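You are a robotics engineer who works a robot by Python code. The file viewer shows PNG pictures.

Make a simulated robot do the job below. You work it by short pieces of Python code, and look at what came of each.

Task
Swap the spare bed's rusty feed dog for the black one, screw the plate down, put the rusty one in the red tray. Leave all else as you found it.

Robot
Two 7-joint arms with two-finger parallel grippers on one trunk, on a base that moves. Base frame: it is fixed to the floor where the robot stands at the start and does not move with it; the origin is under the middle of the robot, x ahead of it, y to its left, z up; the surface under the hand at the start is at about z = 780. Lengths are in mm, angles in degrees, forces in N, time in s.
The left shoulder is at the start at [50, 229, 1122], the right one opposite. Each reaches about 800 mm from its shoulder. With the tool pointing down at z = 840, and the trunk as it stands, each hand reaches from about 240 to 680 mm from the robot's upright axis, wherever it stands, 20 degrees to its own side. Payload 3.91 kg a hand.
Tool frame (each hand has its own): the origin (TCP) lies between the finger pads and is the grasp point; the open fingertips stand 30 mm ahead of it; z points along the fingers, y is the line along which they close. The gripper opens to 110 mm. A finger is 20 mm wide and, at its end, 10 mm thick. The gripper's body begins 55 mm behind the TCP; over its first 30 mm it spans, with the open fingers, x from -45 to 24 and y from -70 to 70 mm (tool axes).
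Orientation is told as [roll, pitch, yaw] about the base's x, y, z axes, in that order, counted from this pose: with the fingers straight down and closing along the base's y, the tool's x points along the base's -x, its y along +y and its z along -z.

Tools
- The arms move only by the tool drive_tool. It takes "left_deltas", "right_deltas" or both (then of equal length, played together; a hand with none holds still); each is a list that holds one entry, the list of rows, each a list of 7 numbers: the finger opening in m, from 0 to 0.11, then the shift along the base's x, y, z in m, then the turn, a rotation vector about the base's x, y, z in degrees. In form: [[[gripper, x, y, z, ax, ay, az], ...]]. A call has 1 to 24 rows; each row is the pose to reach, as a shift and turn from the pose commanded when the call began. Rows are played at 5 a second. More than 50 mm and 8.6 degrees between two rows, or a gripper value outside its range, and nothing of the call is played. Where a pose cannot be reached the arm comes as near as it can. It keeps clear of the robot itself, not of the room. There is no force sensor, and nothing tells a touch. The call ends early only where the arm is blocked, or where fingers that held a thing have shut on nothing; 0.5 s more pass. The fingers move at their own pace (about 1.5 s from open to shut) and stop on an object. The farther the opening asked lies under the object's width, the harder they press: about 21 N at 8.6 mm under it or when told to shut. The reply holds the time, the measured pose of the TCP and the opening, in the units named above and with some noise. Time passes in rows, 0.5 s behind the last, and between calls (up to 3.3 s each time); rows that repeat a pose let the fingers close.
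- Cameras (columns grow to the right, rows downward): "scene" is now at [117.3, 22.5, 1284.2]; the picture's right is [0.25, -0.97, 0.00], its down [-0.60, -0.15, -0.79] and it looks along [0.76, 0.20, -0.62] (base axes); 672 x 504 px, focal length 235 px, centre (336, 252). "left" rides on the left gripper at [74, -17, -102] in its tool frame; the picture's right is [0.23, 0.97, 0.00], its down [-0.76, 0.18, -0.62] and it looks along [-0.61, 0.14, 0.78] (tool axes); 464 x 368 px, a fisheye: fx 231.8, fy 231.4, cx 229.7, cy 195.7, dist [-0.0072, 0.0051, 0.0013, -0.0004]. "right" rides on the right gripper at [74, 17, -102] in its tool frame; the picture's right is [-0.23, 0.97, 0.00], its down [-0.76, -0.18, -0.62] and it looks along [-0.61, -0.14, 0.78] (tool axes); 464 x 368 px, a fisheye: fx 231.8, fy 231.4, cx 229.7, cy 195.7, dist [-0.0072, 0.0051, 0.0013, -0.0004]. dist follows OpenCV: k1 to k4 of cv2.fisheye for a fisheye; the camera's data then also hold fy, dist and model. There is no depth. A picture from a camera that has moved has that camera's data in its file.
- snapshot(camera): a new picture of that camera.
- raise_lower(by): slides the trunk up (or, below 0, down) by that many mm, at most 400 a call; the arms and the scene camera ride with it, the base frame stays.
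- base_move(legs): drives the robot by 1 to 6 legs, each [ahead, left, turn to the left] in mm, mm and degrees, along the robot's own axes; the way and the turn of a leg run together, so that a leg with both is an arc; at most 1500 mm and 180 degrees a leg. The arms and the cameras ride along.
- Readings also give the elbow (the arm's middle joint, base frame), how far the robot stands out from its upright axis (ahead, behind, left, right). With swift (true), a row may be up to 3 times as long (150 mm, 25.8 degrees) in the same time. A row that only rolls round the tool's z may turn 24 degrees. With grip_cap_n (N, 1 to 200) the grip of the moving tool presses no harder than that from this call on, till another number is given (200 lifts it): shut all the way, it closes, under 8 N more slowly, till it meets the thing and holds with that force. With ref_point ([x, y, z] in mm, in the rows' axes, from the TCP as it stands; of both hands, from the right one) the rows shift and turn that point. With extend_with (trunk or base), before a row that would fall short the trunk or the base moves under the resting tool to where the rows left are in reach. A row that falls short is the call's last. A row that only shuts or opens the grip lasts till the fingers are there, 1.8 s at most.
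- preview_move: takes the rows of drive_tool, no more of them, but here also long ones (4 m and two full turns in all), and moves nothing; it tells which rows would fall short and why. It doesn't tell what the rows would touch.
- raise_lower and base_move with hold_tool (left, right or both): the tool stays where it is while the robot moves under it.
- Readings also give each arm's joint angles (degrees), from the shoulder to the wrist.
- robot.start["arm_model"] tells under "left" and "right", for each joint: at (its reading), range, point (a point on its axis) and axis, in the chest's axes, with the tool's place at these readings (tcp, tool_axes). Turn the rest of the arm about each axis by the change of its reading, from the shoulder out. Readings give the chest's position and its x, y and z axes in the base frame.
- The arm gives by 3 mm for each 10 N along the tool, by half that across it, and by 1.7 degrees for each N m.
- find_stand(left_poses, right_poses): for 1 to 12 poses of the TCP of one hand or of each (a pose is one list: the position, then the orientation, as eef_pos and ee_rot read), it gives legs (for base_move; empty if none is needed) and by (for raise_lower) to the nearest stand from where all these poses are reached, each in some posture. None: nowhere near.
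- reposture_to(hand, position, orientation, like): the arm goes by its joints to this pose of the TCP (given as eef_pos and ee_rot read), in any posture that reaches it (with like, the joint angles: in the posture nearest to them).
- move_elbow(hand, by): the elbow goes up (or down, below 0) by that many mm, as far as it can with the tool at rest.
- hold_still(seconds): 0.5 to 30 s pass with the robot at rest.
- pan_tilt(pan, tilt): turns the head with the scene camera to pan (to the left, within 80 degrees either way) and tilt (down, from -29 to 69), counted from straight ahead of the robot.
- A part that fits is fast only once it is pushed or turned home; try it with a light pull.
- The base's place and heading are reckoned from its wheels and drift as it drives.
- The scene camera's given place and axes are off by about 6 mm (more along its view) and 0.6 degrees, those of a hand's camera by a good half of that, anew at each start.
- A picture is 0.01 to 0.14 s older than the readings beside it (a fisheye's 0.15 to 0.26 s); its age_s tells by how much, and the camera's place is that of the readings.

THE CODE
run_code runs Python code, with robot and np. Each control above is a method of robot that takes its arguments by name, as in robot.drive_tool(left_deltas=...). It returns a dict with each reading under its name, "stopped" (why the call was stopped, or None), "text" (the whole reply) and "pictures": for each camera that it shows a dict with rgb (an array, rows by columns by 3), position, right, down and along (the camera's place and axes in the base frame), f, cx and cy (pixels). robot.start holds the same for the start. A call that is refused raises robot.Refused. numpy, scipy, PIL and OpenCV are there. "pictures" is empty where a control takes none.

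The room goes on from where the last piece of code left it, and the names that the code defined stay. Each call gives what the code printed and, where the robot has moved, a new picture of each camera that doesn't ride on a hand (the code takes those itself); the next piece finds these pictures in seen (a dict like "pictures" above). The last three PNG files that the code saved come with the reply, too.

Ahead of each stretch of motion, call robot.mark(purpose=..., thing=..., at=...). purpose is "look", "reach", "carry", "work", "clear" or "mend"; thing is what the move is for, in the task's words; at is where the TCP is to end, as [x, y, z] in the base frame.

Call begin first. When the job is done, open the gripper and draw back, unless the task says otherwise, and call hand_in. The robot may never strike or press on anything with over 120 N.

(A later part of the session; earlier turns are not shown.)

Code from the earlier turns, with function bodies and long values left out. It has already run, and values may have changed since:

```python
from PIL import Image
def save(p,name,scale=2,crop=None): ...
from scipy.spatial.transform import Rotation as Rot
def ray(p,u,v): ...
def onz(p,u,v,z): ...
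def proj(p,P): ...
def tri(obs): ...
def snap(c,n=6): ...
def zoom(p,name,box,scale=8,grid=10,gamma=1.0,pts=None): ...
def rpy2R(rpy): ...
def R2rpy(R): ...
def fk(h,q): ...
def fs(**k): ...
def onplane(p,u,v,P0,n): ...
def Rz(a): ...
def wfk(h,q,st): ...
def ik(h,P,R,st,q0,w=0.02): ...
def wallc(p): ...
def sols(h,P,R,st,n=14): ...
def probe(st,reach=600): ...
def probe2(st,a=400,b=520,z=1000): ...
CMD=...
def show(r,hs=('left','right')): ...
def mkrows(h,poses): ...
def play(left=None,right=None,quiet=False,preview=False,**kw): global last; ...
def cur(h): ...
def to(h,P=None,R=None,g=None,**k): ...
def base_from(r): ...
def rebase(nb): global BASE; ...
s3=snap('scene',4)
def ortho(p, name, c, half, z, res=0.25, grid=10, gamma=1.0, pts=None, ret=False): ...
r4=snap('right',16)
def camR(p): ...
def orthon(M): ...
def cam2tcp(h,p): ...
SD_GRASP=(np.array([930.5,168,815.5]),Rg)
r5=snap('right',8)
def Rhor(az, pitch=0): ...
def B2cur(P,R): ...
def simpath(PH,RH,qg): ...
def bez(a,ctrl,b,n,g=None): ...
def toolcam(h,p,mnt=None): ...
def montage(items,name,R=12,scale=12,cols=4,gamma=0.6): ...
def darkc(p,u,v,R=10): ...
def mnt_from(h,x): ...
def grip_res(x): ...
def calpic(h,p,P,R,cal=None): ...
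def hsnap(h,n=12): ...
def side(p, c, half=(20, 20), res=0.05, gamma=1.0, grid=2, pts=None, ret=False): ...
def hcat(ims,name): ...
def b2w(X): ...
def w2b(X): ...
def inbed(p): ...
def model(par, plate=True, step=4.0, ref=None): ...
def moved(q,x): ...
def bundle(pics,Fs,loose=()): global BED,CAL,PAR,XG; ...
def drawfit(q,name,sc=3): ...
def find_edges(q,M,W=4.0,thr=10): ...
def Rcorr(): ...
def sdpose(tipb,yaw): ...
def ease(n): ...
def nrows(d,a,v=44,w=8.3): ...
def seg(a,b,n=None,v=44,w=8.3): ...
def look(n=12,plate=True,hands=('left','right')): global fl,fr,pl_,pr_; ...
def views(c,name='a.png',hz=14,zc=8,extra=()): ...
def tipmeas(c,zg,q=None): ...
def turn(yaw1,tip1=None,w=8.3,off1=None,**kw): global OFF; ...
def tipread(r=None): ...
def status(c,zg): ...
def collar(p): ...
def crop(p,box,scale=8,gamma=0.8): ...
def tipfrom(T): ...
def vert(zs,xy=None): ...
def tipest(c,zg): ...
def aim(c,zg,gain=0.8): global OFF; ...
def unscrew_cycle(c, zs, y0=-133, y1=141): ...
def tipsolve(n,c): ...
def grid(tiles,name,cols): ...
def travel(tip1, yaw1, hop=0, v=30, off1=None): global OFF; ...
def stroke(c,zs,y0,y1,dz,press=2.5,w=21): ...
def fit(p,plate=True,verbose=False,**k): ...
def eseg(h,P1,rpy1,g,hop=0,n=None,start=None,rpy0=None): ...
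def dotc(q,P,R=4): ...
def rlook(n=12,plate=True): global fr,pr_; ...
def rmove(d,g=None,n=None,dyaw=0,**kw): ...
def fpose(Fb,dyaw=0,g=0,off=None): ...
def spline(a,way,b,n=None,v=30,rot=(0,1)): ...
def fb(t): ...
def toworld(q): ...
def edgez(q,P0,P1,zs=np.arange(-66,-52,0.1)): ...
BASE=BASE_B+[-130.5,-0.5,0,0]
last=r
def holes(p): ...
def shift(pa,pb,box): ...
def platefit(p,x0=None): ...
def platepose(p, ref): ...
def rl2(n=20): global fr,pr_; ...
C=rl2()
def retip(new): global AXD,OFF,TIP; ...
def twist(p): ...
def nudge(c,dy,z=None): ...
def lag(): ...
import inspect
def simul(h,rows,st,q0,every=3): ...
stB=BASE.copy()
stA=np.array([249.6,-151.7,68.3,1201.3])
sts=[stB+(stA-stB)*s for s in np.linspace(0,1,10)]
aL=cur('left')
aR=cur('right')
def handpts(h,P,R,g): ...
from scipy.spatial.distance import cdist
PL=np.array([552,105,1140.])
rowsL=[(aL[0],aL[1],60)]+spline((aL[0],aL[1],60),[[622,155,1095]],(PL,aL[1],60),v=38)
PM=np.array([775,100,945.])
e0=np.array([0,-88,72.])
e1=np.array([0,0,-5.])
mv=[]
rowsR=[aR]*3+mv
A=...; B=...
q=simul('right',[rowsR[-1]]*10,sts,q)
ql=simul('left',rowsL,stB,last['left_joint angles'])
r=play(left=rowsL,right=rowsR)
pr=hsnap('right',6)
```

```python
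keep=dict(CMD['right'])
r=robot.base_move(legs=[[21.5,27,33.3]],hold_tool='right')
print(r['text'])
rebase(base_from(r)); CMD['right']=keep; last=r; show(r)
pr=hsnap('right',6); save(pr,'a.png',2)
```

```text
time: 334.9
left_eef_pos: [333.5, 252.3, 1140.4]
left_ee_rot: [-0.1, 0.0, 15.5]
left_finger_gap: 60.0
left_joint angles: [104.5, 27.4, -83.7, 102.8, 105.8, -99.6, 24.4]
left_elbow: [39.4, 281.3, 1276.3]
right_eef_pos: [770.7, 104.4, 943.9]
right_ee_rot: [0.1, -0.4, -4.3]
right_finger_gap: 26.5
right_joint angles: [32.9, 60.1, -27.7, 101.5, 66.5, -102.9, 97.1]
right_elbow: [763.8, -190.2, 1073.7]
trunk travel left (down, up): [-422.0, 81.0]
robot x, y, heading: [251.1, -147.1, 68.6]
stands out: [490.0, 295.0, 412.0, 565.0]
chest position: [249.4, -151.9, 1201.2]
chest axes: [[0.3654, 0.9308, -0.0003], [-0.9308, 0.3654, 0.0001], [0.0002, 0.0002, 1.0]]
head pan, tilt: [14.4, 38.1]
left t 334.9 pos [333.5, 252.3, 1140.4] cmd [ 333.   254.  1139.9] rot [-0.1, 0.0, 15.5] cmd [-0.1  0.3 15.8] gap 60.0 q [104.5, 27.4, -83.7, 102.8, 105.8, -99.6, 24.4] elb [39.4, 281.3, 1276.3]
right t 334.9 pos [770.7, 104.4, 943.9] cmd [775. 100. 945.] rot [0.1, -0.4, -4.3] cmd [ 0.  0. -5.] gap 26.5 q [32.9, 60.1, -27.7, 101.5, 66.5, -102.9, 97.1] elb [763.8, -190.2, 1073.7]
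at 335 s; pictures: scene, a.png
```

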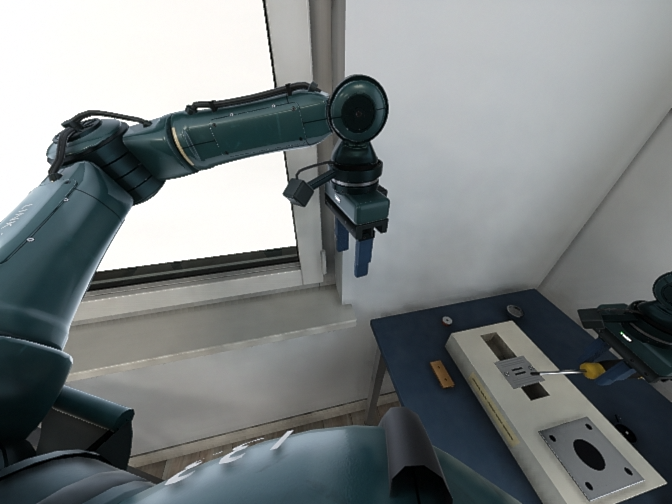

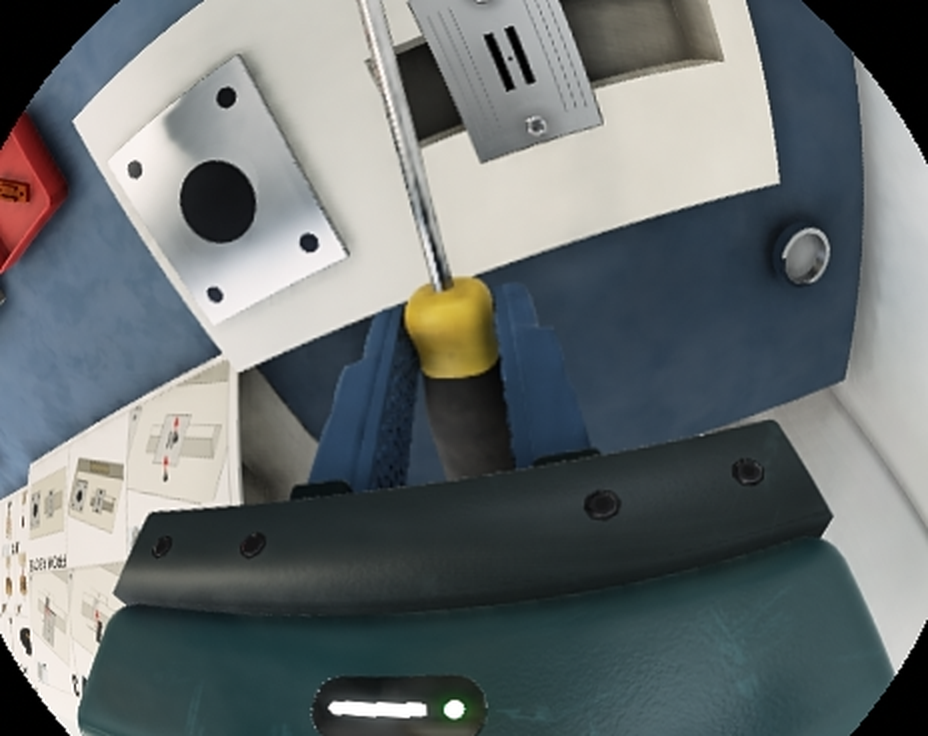

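```python
CMD['right']=dict(P=np.array([771.0,104.0,944.0]),R=rpy2R([0.05,-0.2,-4.4]),g=0)
PD=np.array([927.5,166,818.0]); RD=SD_GRASP[1]
rows2=spline(cur('right'),[[880,148,925],[926,166,885]],(PD,RD,0),rot=(0,0.6),n=16)
q2=simul('right',rows2,BASE,last['right_joint angles'],every=1)
for P,R,g in rows2: print(handpts('right',P,R,27)[:,0].max().round(),end=' ')
print('orig',handpts('right',np.array([929.8,165.7,816.3]),RD,27)[:,0].max())
_=play(right=rows2,preview=True)
```

```text
0 [778. 107. 943.] q [  33.   60.  -27.  100.   66. -103.  100.] e 0.0 elb [ 765. -188. 1074.] wr [ 777.  107. 1133.] tip [667. 124. 918.] butt [865.  94. 923.]
1 [789. 111. 941.] q [  34.   59.  -27.   97.   65. -103.  104.] e 0.0 elb [ 764. -183. 1072.] wr [ 787.  110. 1131.] tip [680. 140. 916.] butt [874.  89. 921.]
2 [803. 117. 938.] q [  35.   58.  -27.   94.   64. -103.  109.] e 0.0 elb [ 762. -177. 1069.] wr [ 800.  116. 1128.] tip [699. 161. 914.] butt [884.  83. 919.]
3 [817. 123. 936.] q [  36.   56.  -26.   90.   62. -103.  114.] e 0.0 elb [ 761. -169. 1067.] wr [ 814.  121. 1126.] tip [721. 181. 911.] butt [893.  77. 917.]
4 [831. 128. 933.] q [  37.   55.  -26.   86.   60. -102.  119.] e 0.0 elb [ 759. -160. 1065.] wr [ 827.  126. 1123.] tip [744. 200. 908.] butt [900.  73. 914.]
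5 [845. 134. 930.] q [  39.   53.  -26.   82.   58. -102.  124.] e 0.0 elb [ 757. -151. 1063.] wr [ 841.  132. 1120.] tip [770. 218. 905.] butt [905.  69. 911.]
6 [859. 140. 927.] q [  41.   52.  -26.   77.   56. -102.  129.] e 0.0 elb [ 755. -141. 1062.] wr [ 854.  138. 1117.] tip [797. 233. 902.] butt [909.  67. 907.]
7 [873. 145. 922.] q [  42.   50.  -26.   73.   53. -101.  134.] e 0.0 elb [ 753. -130. 1062.] wr [ 867.  143. 1112.] tip [825. 247. 897.] butt [912.  66. 903.]
8 [886. 150. 916.] q [  44.   48.  -26.   67.   51. -100.  140.] e 0.0 elb [ 750. -119. 1062.] wr [ 879.  149. 1106.] tip [853. 258. 892.] butt [914.  67. 896.]
9 [899. 155. 908.] q [ 46.  46. -26.  62.  49. -98. 145.] e 0.0 elb [ 747. -107. 1062.] wr [ 891.  154. 1098.] tip [882. 267. 884.] butt [914.  69. 888.]
10 [910. 160. 898.] q [ 48.  45. -26.  57.  47. -96. 143.] e 0.0 elb [ 745.  -97. 1064.] wr [ 902.  159. 1088.] tip [896. 272. 874.] butt [922.  73. 878.]
11 [918. 163. 886.] q [ 50.  43. -27.  51.  46. -93. 141.] e 0.0 elb [ 742.  -87. 1065.] wr [ 910.  162. 1076.] tip [904. 275. 862.] butt [931.  76. 866.]
12 [924. 165. 872.] q [ 51.  42. -28.  47.  45. -90. 139.] e 0.0 elb [ 739.  -79. 1065.] wr [ 916.  164. 1061.] tip [910. 277. 848.] butt [937.  78. 852.]
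13 [927. 166. 856.] q [ 51.  41. -28.  43.  45. -88. 138.] e 0.0 elb [ 735.  -73. 1064.] wr [ 918.  165. 1046.] tip [912. 278. 832.] butt [939.  79. 836.]
14 [927. 166. 841.] q [ 51.  39. -29.  40.  45. -85. 136.] e 0.0 elb [ 732.  -68. 1061.] wr [ 919.  165. 1031.] tip [913. 278. 817.] butt [940.  79. 821.]
15 [927. 166. 829.] q [ 51.  38. -29.  37.  44. -83. 136.] e 0.0 elb [ 729.  -64. 1059.] wr [ 919.  165. 1019.] tip [913. 278. 805.] butt [940.  79. 809.]
16 [927. 166. 822.] q [ 52.  38. -29.  36.  44. -82. 135.] e 0.0 elb [ 727.  -61. 1059.] wr [ 919.  165. 1012.] tip [913. 278. 798.] butt [940.  79. 802.]
17 [927. 166. 819.] q [ 52.  38. -29.  35.  44. -81. 135.] e 0.0 elb [ 726.  -60. 1059.] wr [ 919.  165. 1009.] tip [913. 278. 795.] butt [940.  79. 799.]
18 [928. 166. 818.] q [ 52.  37. -29.  34.  44. -81. 135.] e 0.0 elb [ 726.  -59. 1058.] wr [ 919.  165. 1008.] tip [913. 278. 794.] butt [940.  79. 798.]
833.0 850.0 871.0 891.0 909.0 926.0 941.0 954.0 964.0 973.0 983.0 991.0 997.0 999.0 1000.0 1000.0 1000.0 1000.0 1000.0 orig 1002.754744170956
19 rows: every row is in reach
at 335 s; pictures: scene
```

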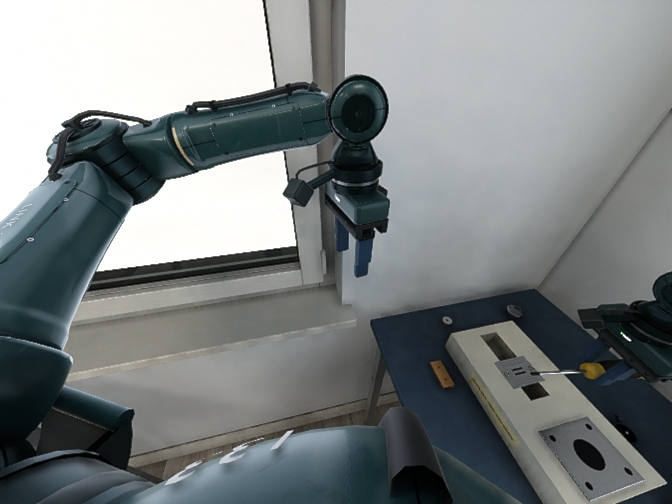

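```python
robot.mark(purpose='carry',thing='screwdriver',at=[927.5,166.0,818.0])
r=play(right=rows2); print(r['chest position'])
pr=hsnap('right',8)
Image.fromarray(np.hstack([pr['rgb'],r5['rgb']])).resize((1856,736),Image.LANCZOS).save('a.png')
print(pr['position'],r5['position'])
```

```text
right t 338.9 pos [926.3, 166.5, 817.1] cmd [927.5 166.  818. ] rot [2.5, -0.3, -82.2] cmd [  2.5   0.  -82.3] gap 26.5 q [52.2, 36.1, -26.9, 32.9, 41.3, -81.4, 133.6] elb [722.2, -56.9, 1058.9]
[249.2, -152.1, 1201.2]
[930.06824189 240.53114803 915.78549223] [931.2 241.8 918.3]
at 339 s; pictures: scene, a.png
```

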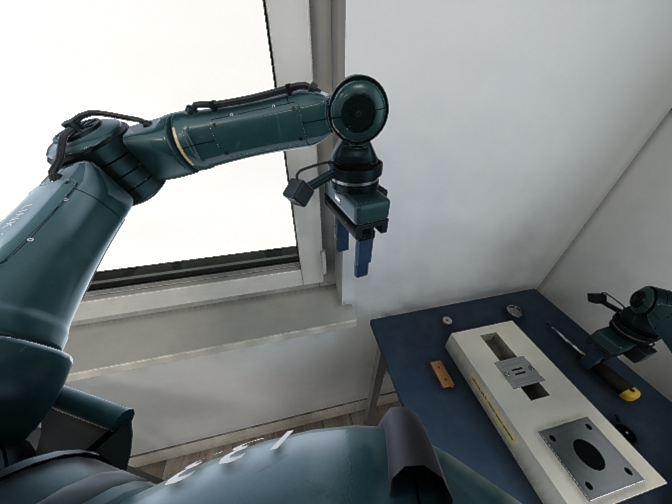

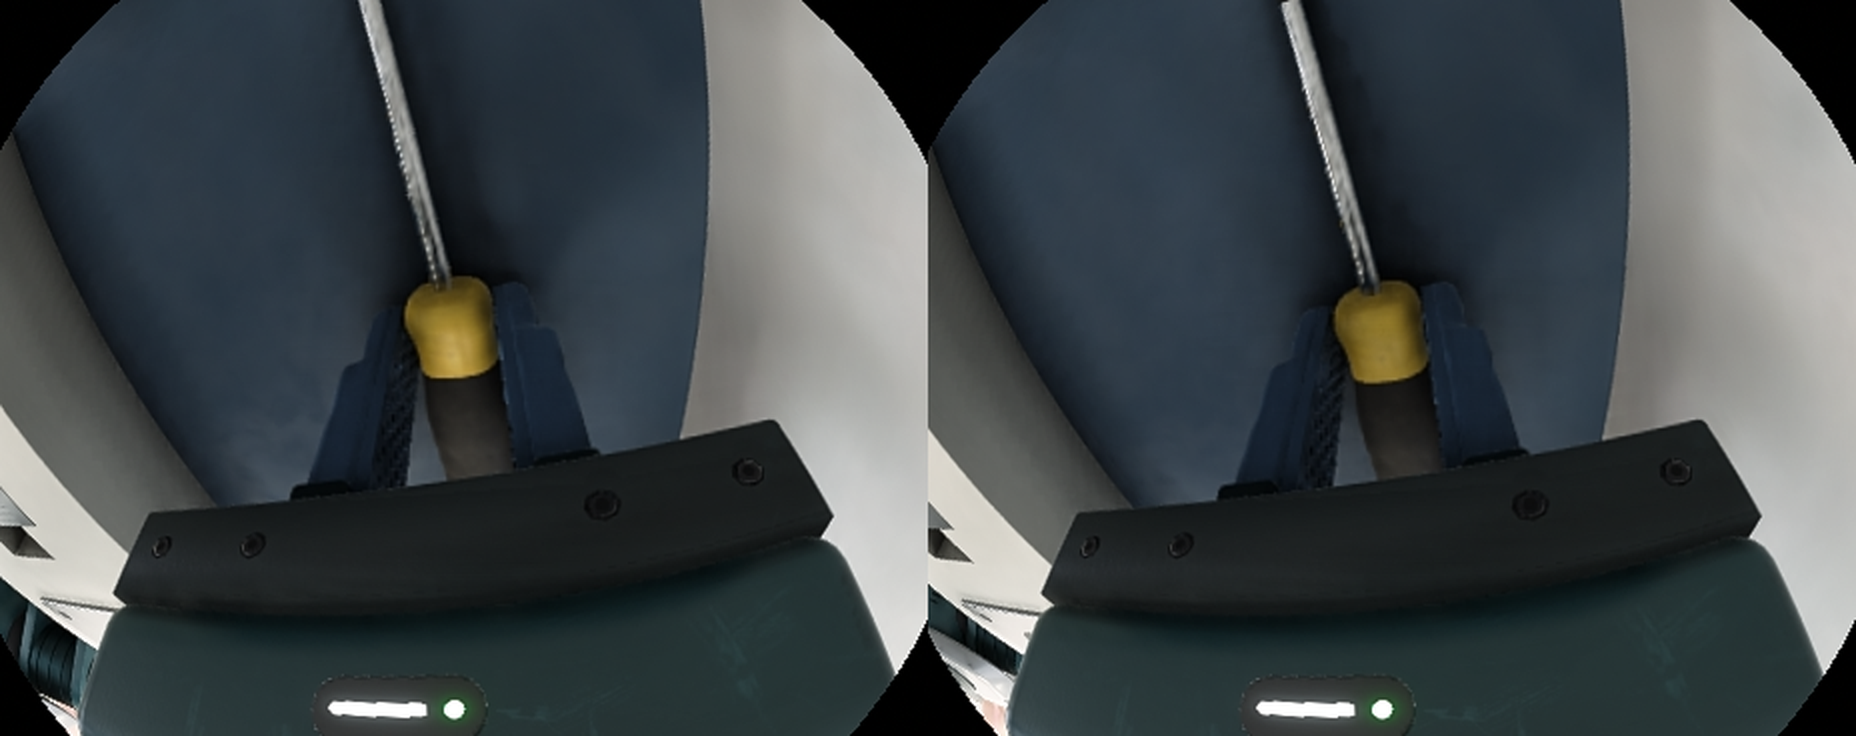

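```python
robot.mark(purpose='clear',thing='screwdriver',at=[790.0,70.0,1000.0])
a=cur('right')
r=play(right=[(a[0],a[1],48)])
p1=hsnap('right',3); p2=hsnap('right',3)
Image.fromarray(np.hstack([p1['rgb'],p2['rgb']])).resize((1856,736),Image.LANCZOS).save('a.png')
```

```text
right t 339.4 pos [926.4, 166.6, 817.3] cmd [927.5 166.  818. ] rot [2.5, -0.3, -82.2] cmd [  2.5   0.  -82.3] gap 47.6 q [52.2, 36.1, -26.9, 32.9, 41.3, -81.3, 133.6] elb [722.2, -56.9, 1058.9]
at 339 s; pictures: scene, a.png
```

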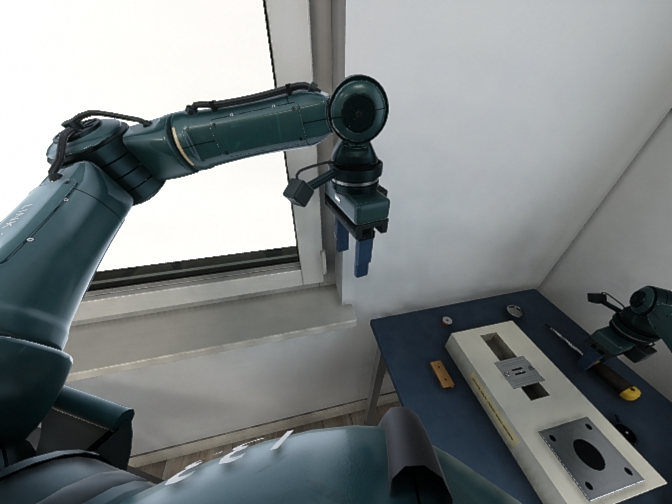

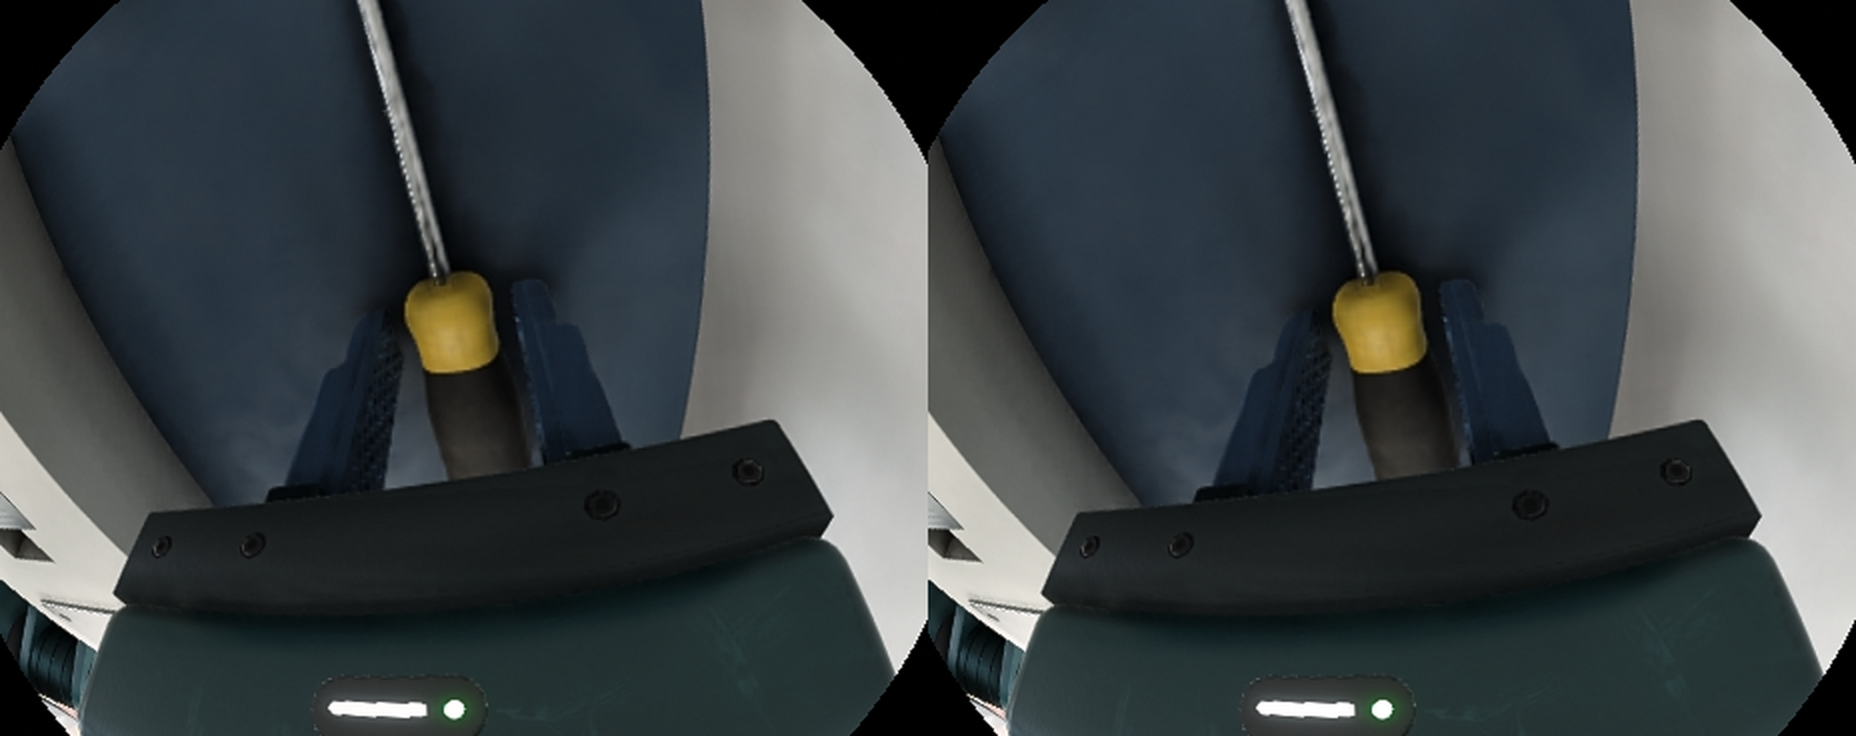

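```python
PF=np.array([810,110,980.])
robot.mark(purpose='clear',thing='screwdriver',at=[810.0,110.0,980.0])
rows3=spline(cur('right'),[[925,166,885],[880,145,945]],(PF,rpy2R([0,0,-60]),48),rot=(0.45,1),v=38)
q3=simul('right',rows3,BASE,last['right_joint angles'],every=2)
pv=play(right=rows3,preview=True)
if 'every row is in reach' in pv['text']:
    r=play(right=rows3)
    pr=hsnap('right',8); ps=snap('scene',8); save(pr,'a.png',2); save(ps,'b.png',4,crop=(360,260,672,504))
```

```text
0 [927. 166. 842.] q [ 51.  39. -26.  40.  42. -86. 136.] e 0.0 elb [ 730.  -68. 1058.] wr [ 918.  165. 1032.] tip [912. 278. 818.] butt [939.  79. 822.]
2 [907. 158. 909.] q [ 47.  45. -23.  59.  46. -98. 144.] e 0.0 elb [ 744.  -98. 1061.] wr [ 899.  157. 1099.] tip [893. 270. 885.] butt [920.  70. 889.]
4 [858. 134. 955.] q [  41.   50.  -20.   79.   53. -108.  143.] e 0.0 elb [ 754. -137. 1060.] wr [ 855.  133. 1145.] tip [822. 241. 931.] butt [888.  51. 935.]
6 [813. 112. 978.] q [  35.   54.  -17.   93.   60. -113.  143.] e 0.0 elb [ 757. -163. 1060.] wr [ 813.  112. 1168.] tip [758. 210. 954.] butt [856.  35. 958.]
7 [810. 110. 980.] q [  35.   54.  -16.   94.   61. -113.  143.] e 0.0 elb [ 757. -165. 1060.] wr [ 810.  110. 1170.] tip [754. 208. 956.] butt [854.  34. 960.]
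8 rows: every row is in reach
right t 341.5 pos [809.0, 111.0, 979.8] cmd [810. 110. 980.] rot [-0.1, -0.3, -60.1] cmd [  0.   0. -60.] gap 47.6 q [41.4, 61.1, -29.3, 93.8, 68.9, -106.5, 146.6] elb [773.7, -173.4, 1095.2]
at 342 s; pictures: scene, a.png, b.png
```

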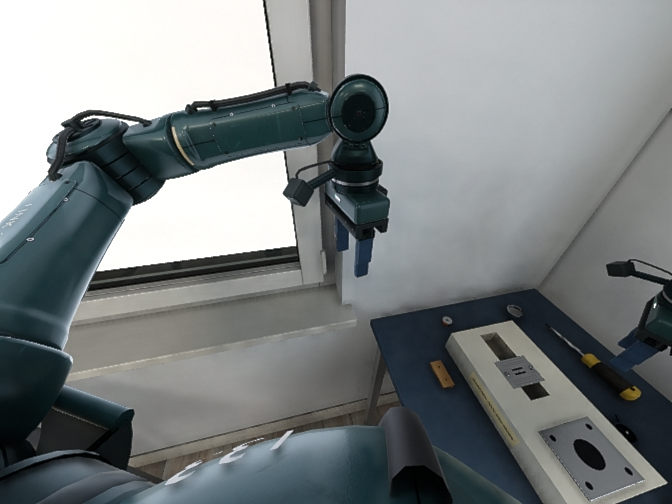

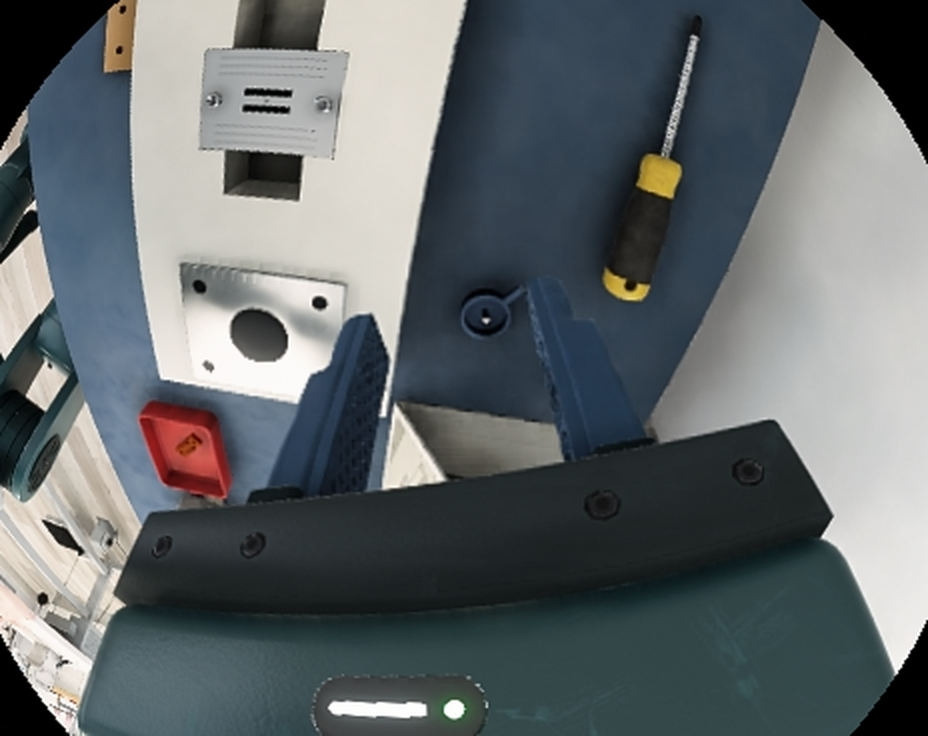

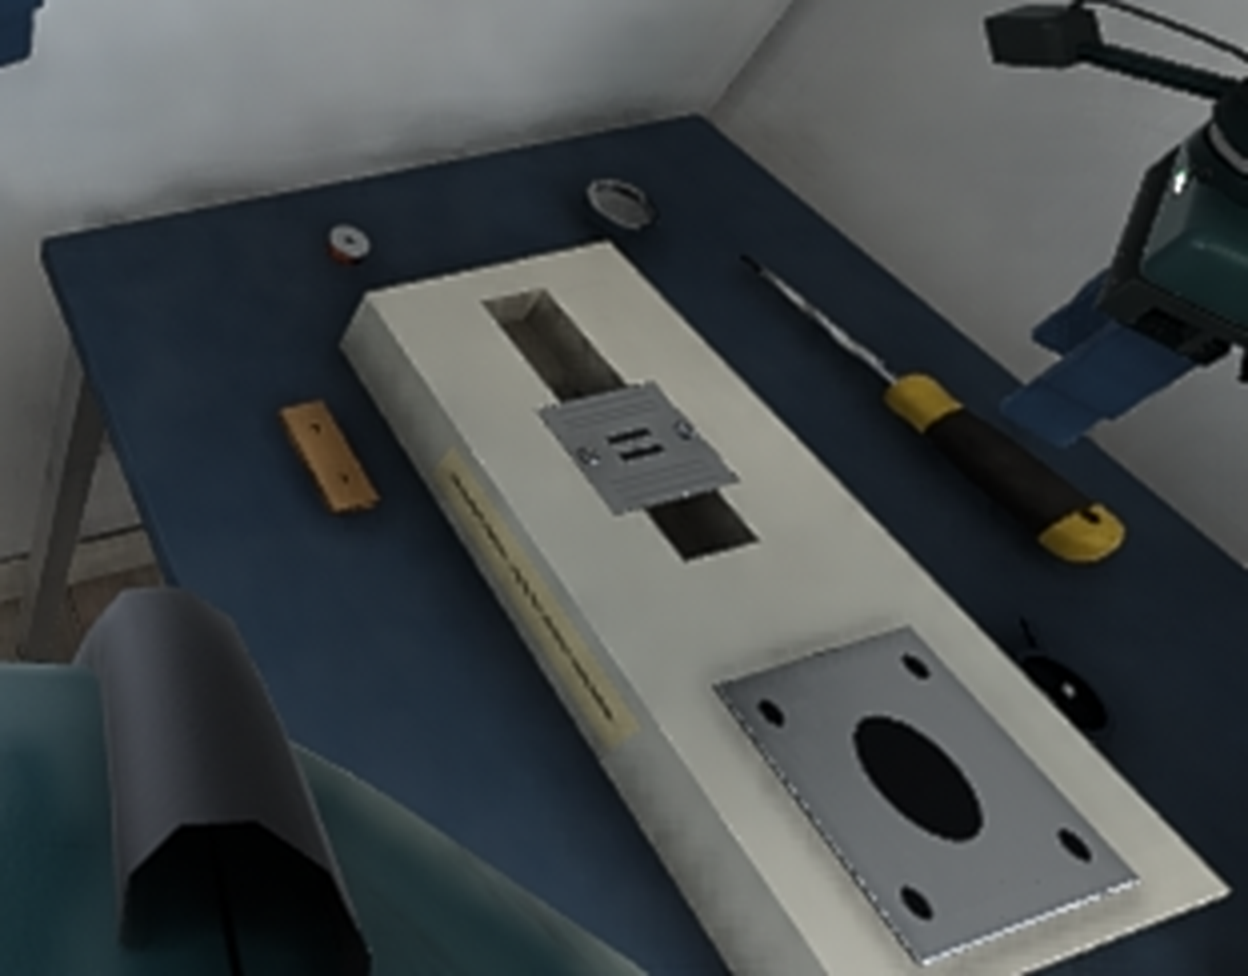

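```python
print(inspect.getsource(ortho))
ortho(s3,'o1.png',(780,130),250,790,0.6); ortho(ps,'o2.png',(780,130),250,790,0.6)
A=Image.open('o1.png'); B=Image.open('o2.png'); print(A.size,B.size)
import os
C=Image.new('RGB',(A.width+B.width,A.height)); C.paste(A,(0,0)); C.paste(B,(A.width,0)); os.remove('o1.png'); os.remove('o2.png'); C.save('a.png')
save(s3,'b.png',2)
```

```text
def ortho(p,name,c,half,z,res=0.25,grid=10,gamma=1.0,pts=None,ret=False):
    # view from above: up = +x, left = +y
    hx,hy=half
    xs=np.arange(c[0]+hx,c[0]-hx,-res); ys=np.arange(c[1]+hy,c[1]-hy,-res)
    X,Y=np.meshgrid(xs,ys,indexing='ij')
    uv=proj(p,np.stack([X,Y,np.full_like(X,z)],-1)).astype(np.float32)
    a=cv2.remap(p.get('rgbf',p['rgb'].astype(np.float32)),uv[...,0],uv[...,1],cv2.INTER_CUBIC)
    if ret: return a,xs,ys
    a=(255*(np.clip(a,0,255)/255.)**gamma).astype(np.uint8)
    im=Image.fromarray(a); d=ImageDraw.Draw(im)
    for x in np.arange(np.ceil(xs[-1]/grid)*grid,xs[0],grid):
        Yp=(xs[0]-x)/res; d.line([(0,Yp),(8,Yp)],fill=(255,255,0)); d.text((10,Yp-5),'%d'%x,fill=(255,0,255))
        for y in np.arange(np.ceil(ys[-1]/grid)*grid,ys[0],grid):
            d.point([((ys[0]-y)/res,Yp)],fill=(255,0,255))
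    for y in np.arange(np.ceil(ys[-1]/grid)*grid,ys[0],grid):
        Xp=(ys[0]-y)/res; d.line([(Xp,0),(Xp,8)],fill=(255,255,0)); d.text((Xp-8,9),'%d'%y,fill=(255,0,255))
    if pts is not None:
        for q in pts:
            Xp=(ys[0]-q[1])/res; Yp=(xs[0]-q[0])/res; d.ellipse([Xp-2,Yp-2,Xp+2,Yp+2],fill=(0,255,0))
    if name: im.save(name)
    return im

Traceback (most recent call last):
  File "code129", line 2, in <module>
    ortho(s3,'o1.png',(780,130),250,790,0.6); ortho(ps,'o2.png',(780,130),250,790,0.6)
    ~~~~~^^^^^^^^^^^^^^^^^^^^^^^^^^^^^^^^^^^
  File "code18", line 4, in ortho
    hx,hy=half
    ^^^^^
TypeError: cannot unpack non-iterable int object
at 342 s; pictures: none, as the robot has not moved
```

```python
A=ortho(s3,None,(780,150),(250,250),790,0.6,grid=50,gamma=0.8); B=ortho(ps,None,(780,150),(250,250),790,0.6,grid=50,gamma=0.7)
C=Image.new('RGB',(A.width+B.width,A.height)); C.paste(A,(0,0)); C.paste(B,(A.width,0)); C.save('a.png')
save(s3,'b.png',2); save(r4,'c.png',2)
```

```text
at 342 s; pictures: a.png, b.png, c.png
```

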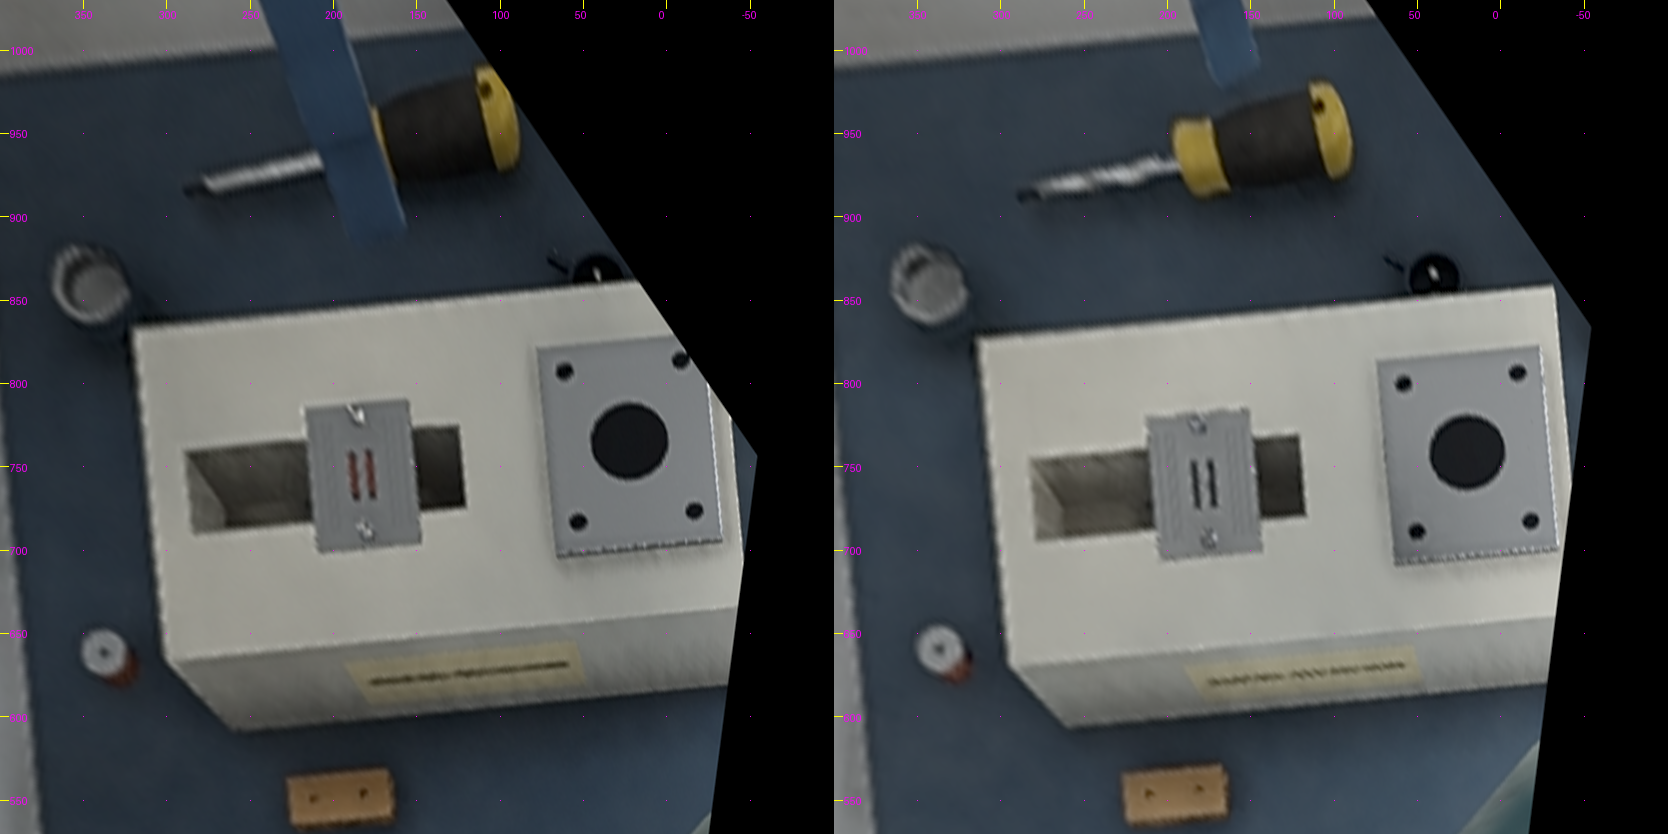

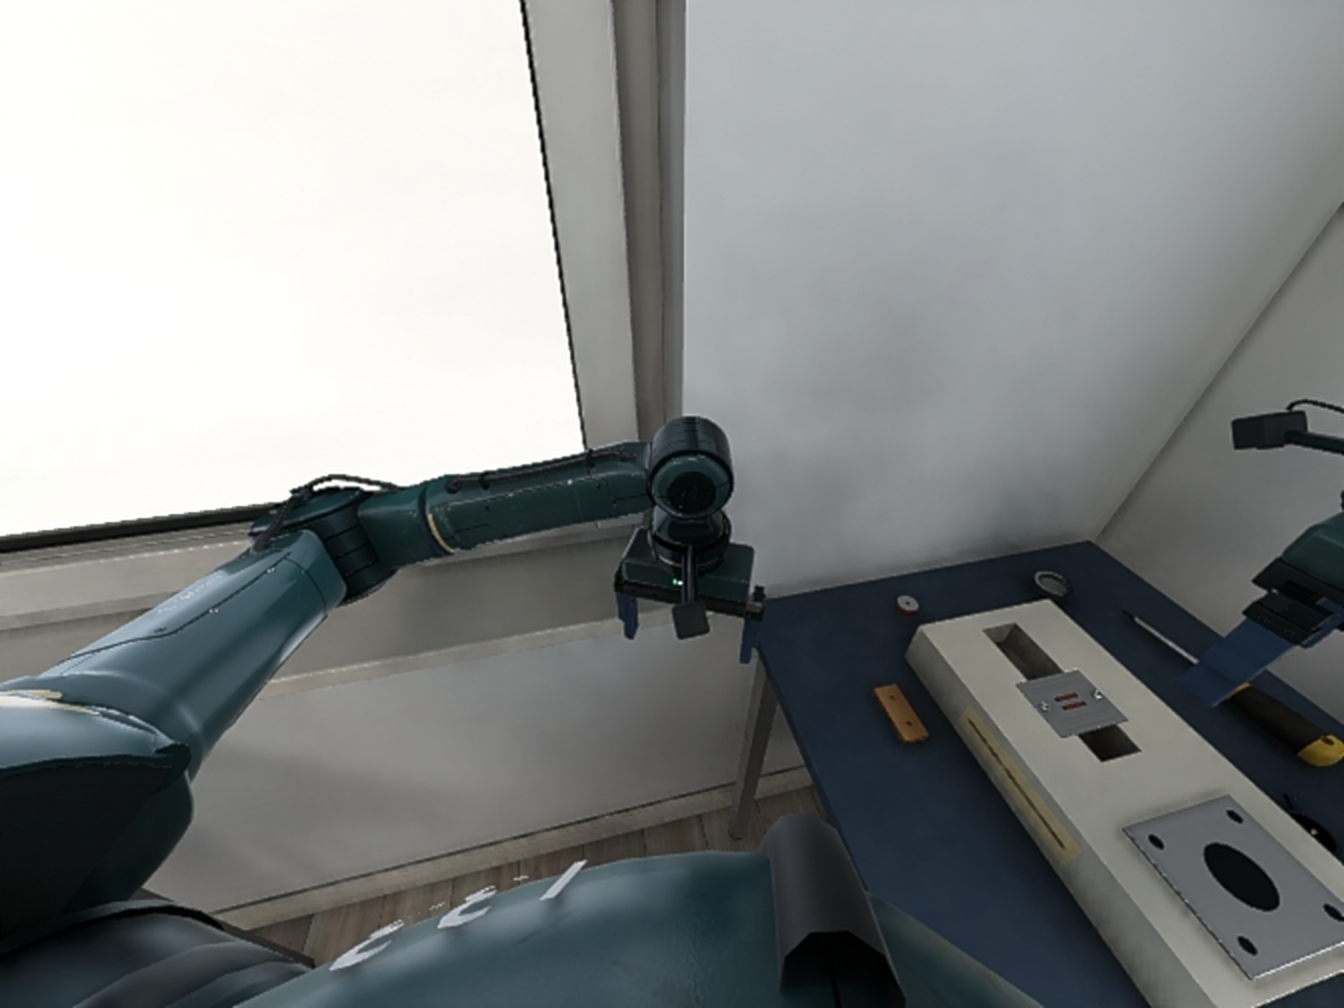

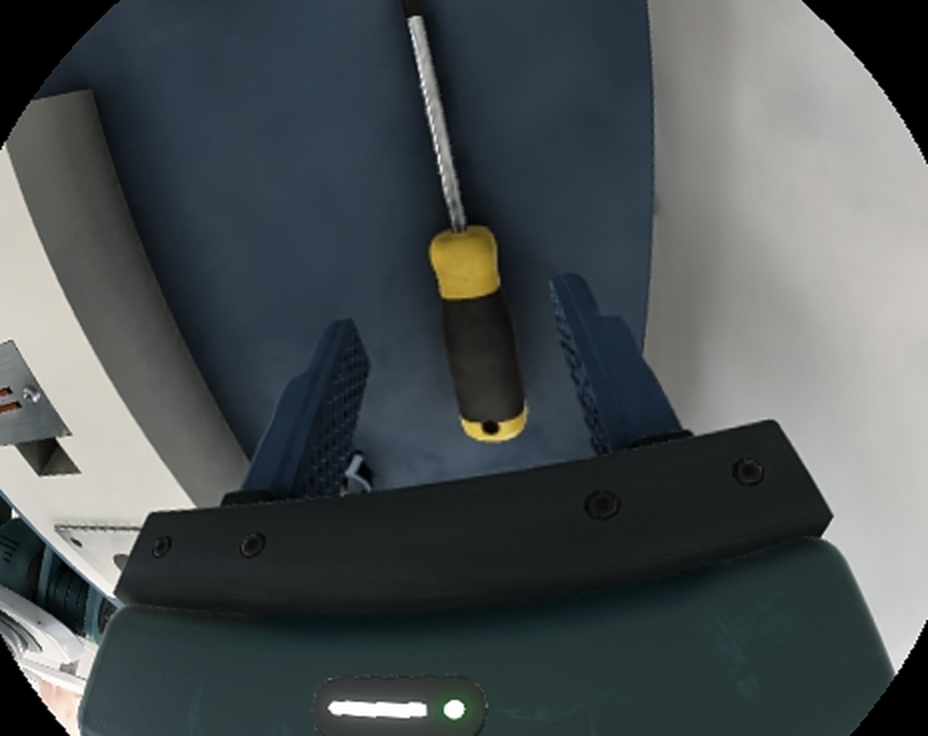

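Request:
hand_in()

```text
Handed in.
```

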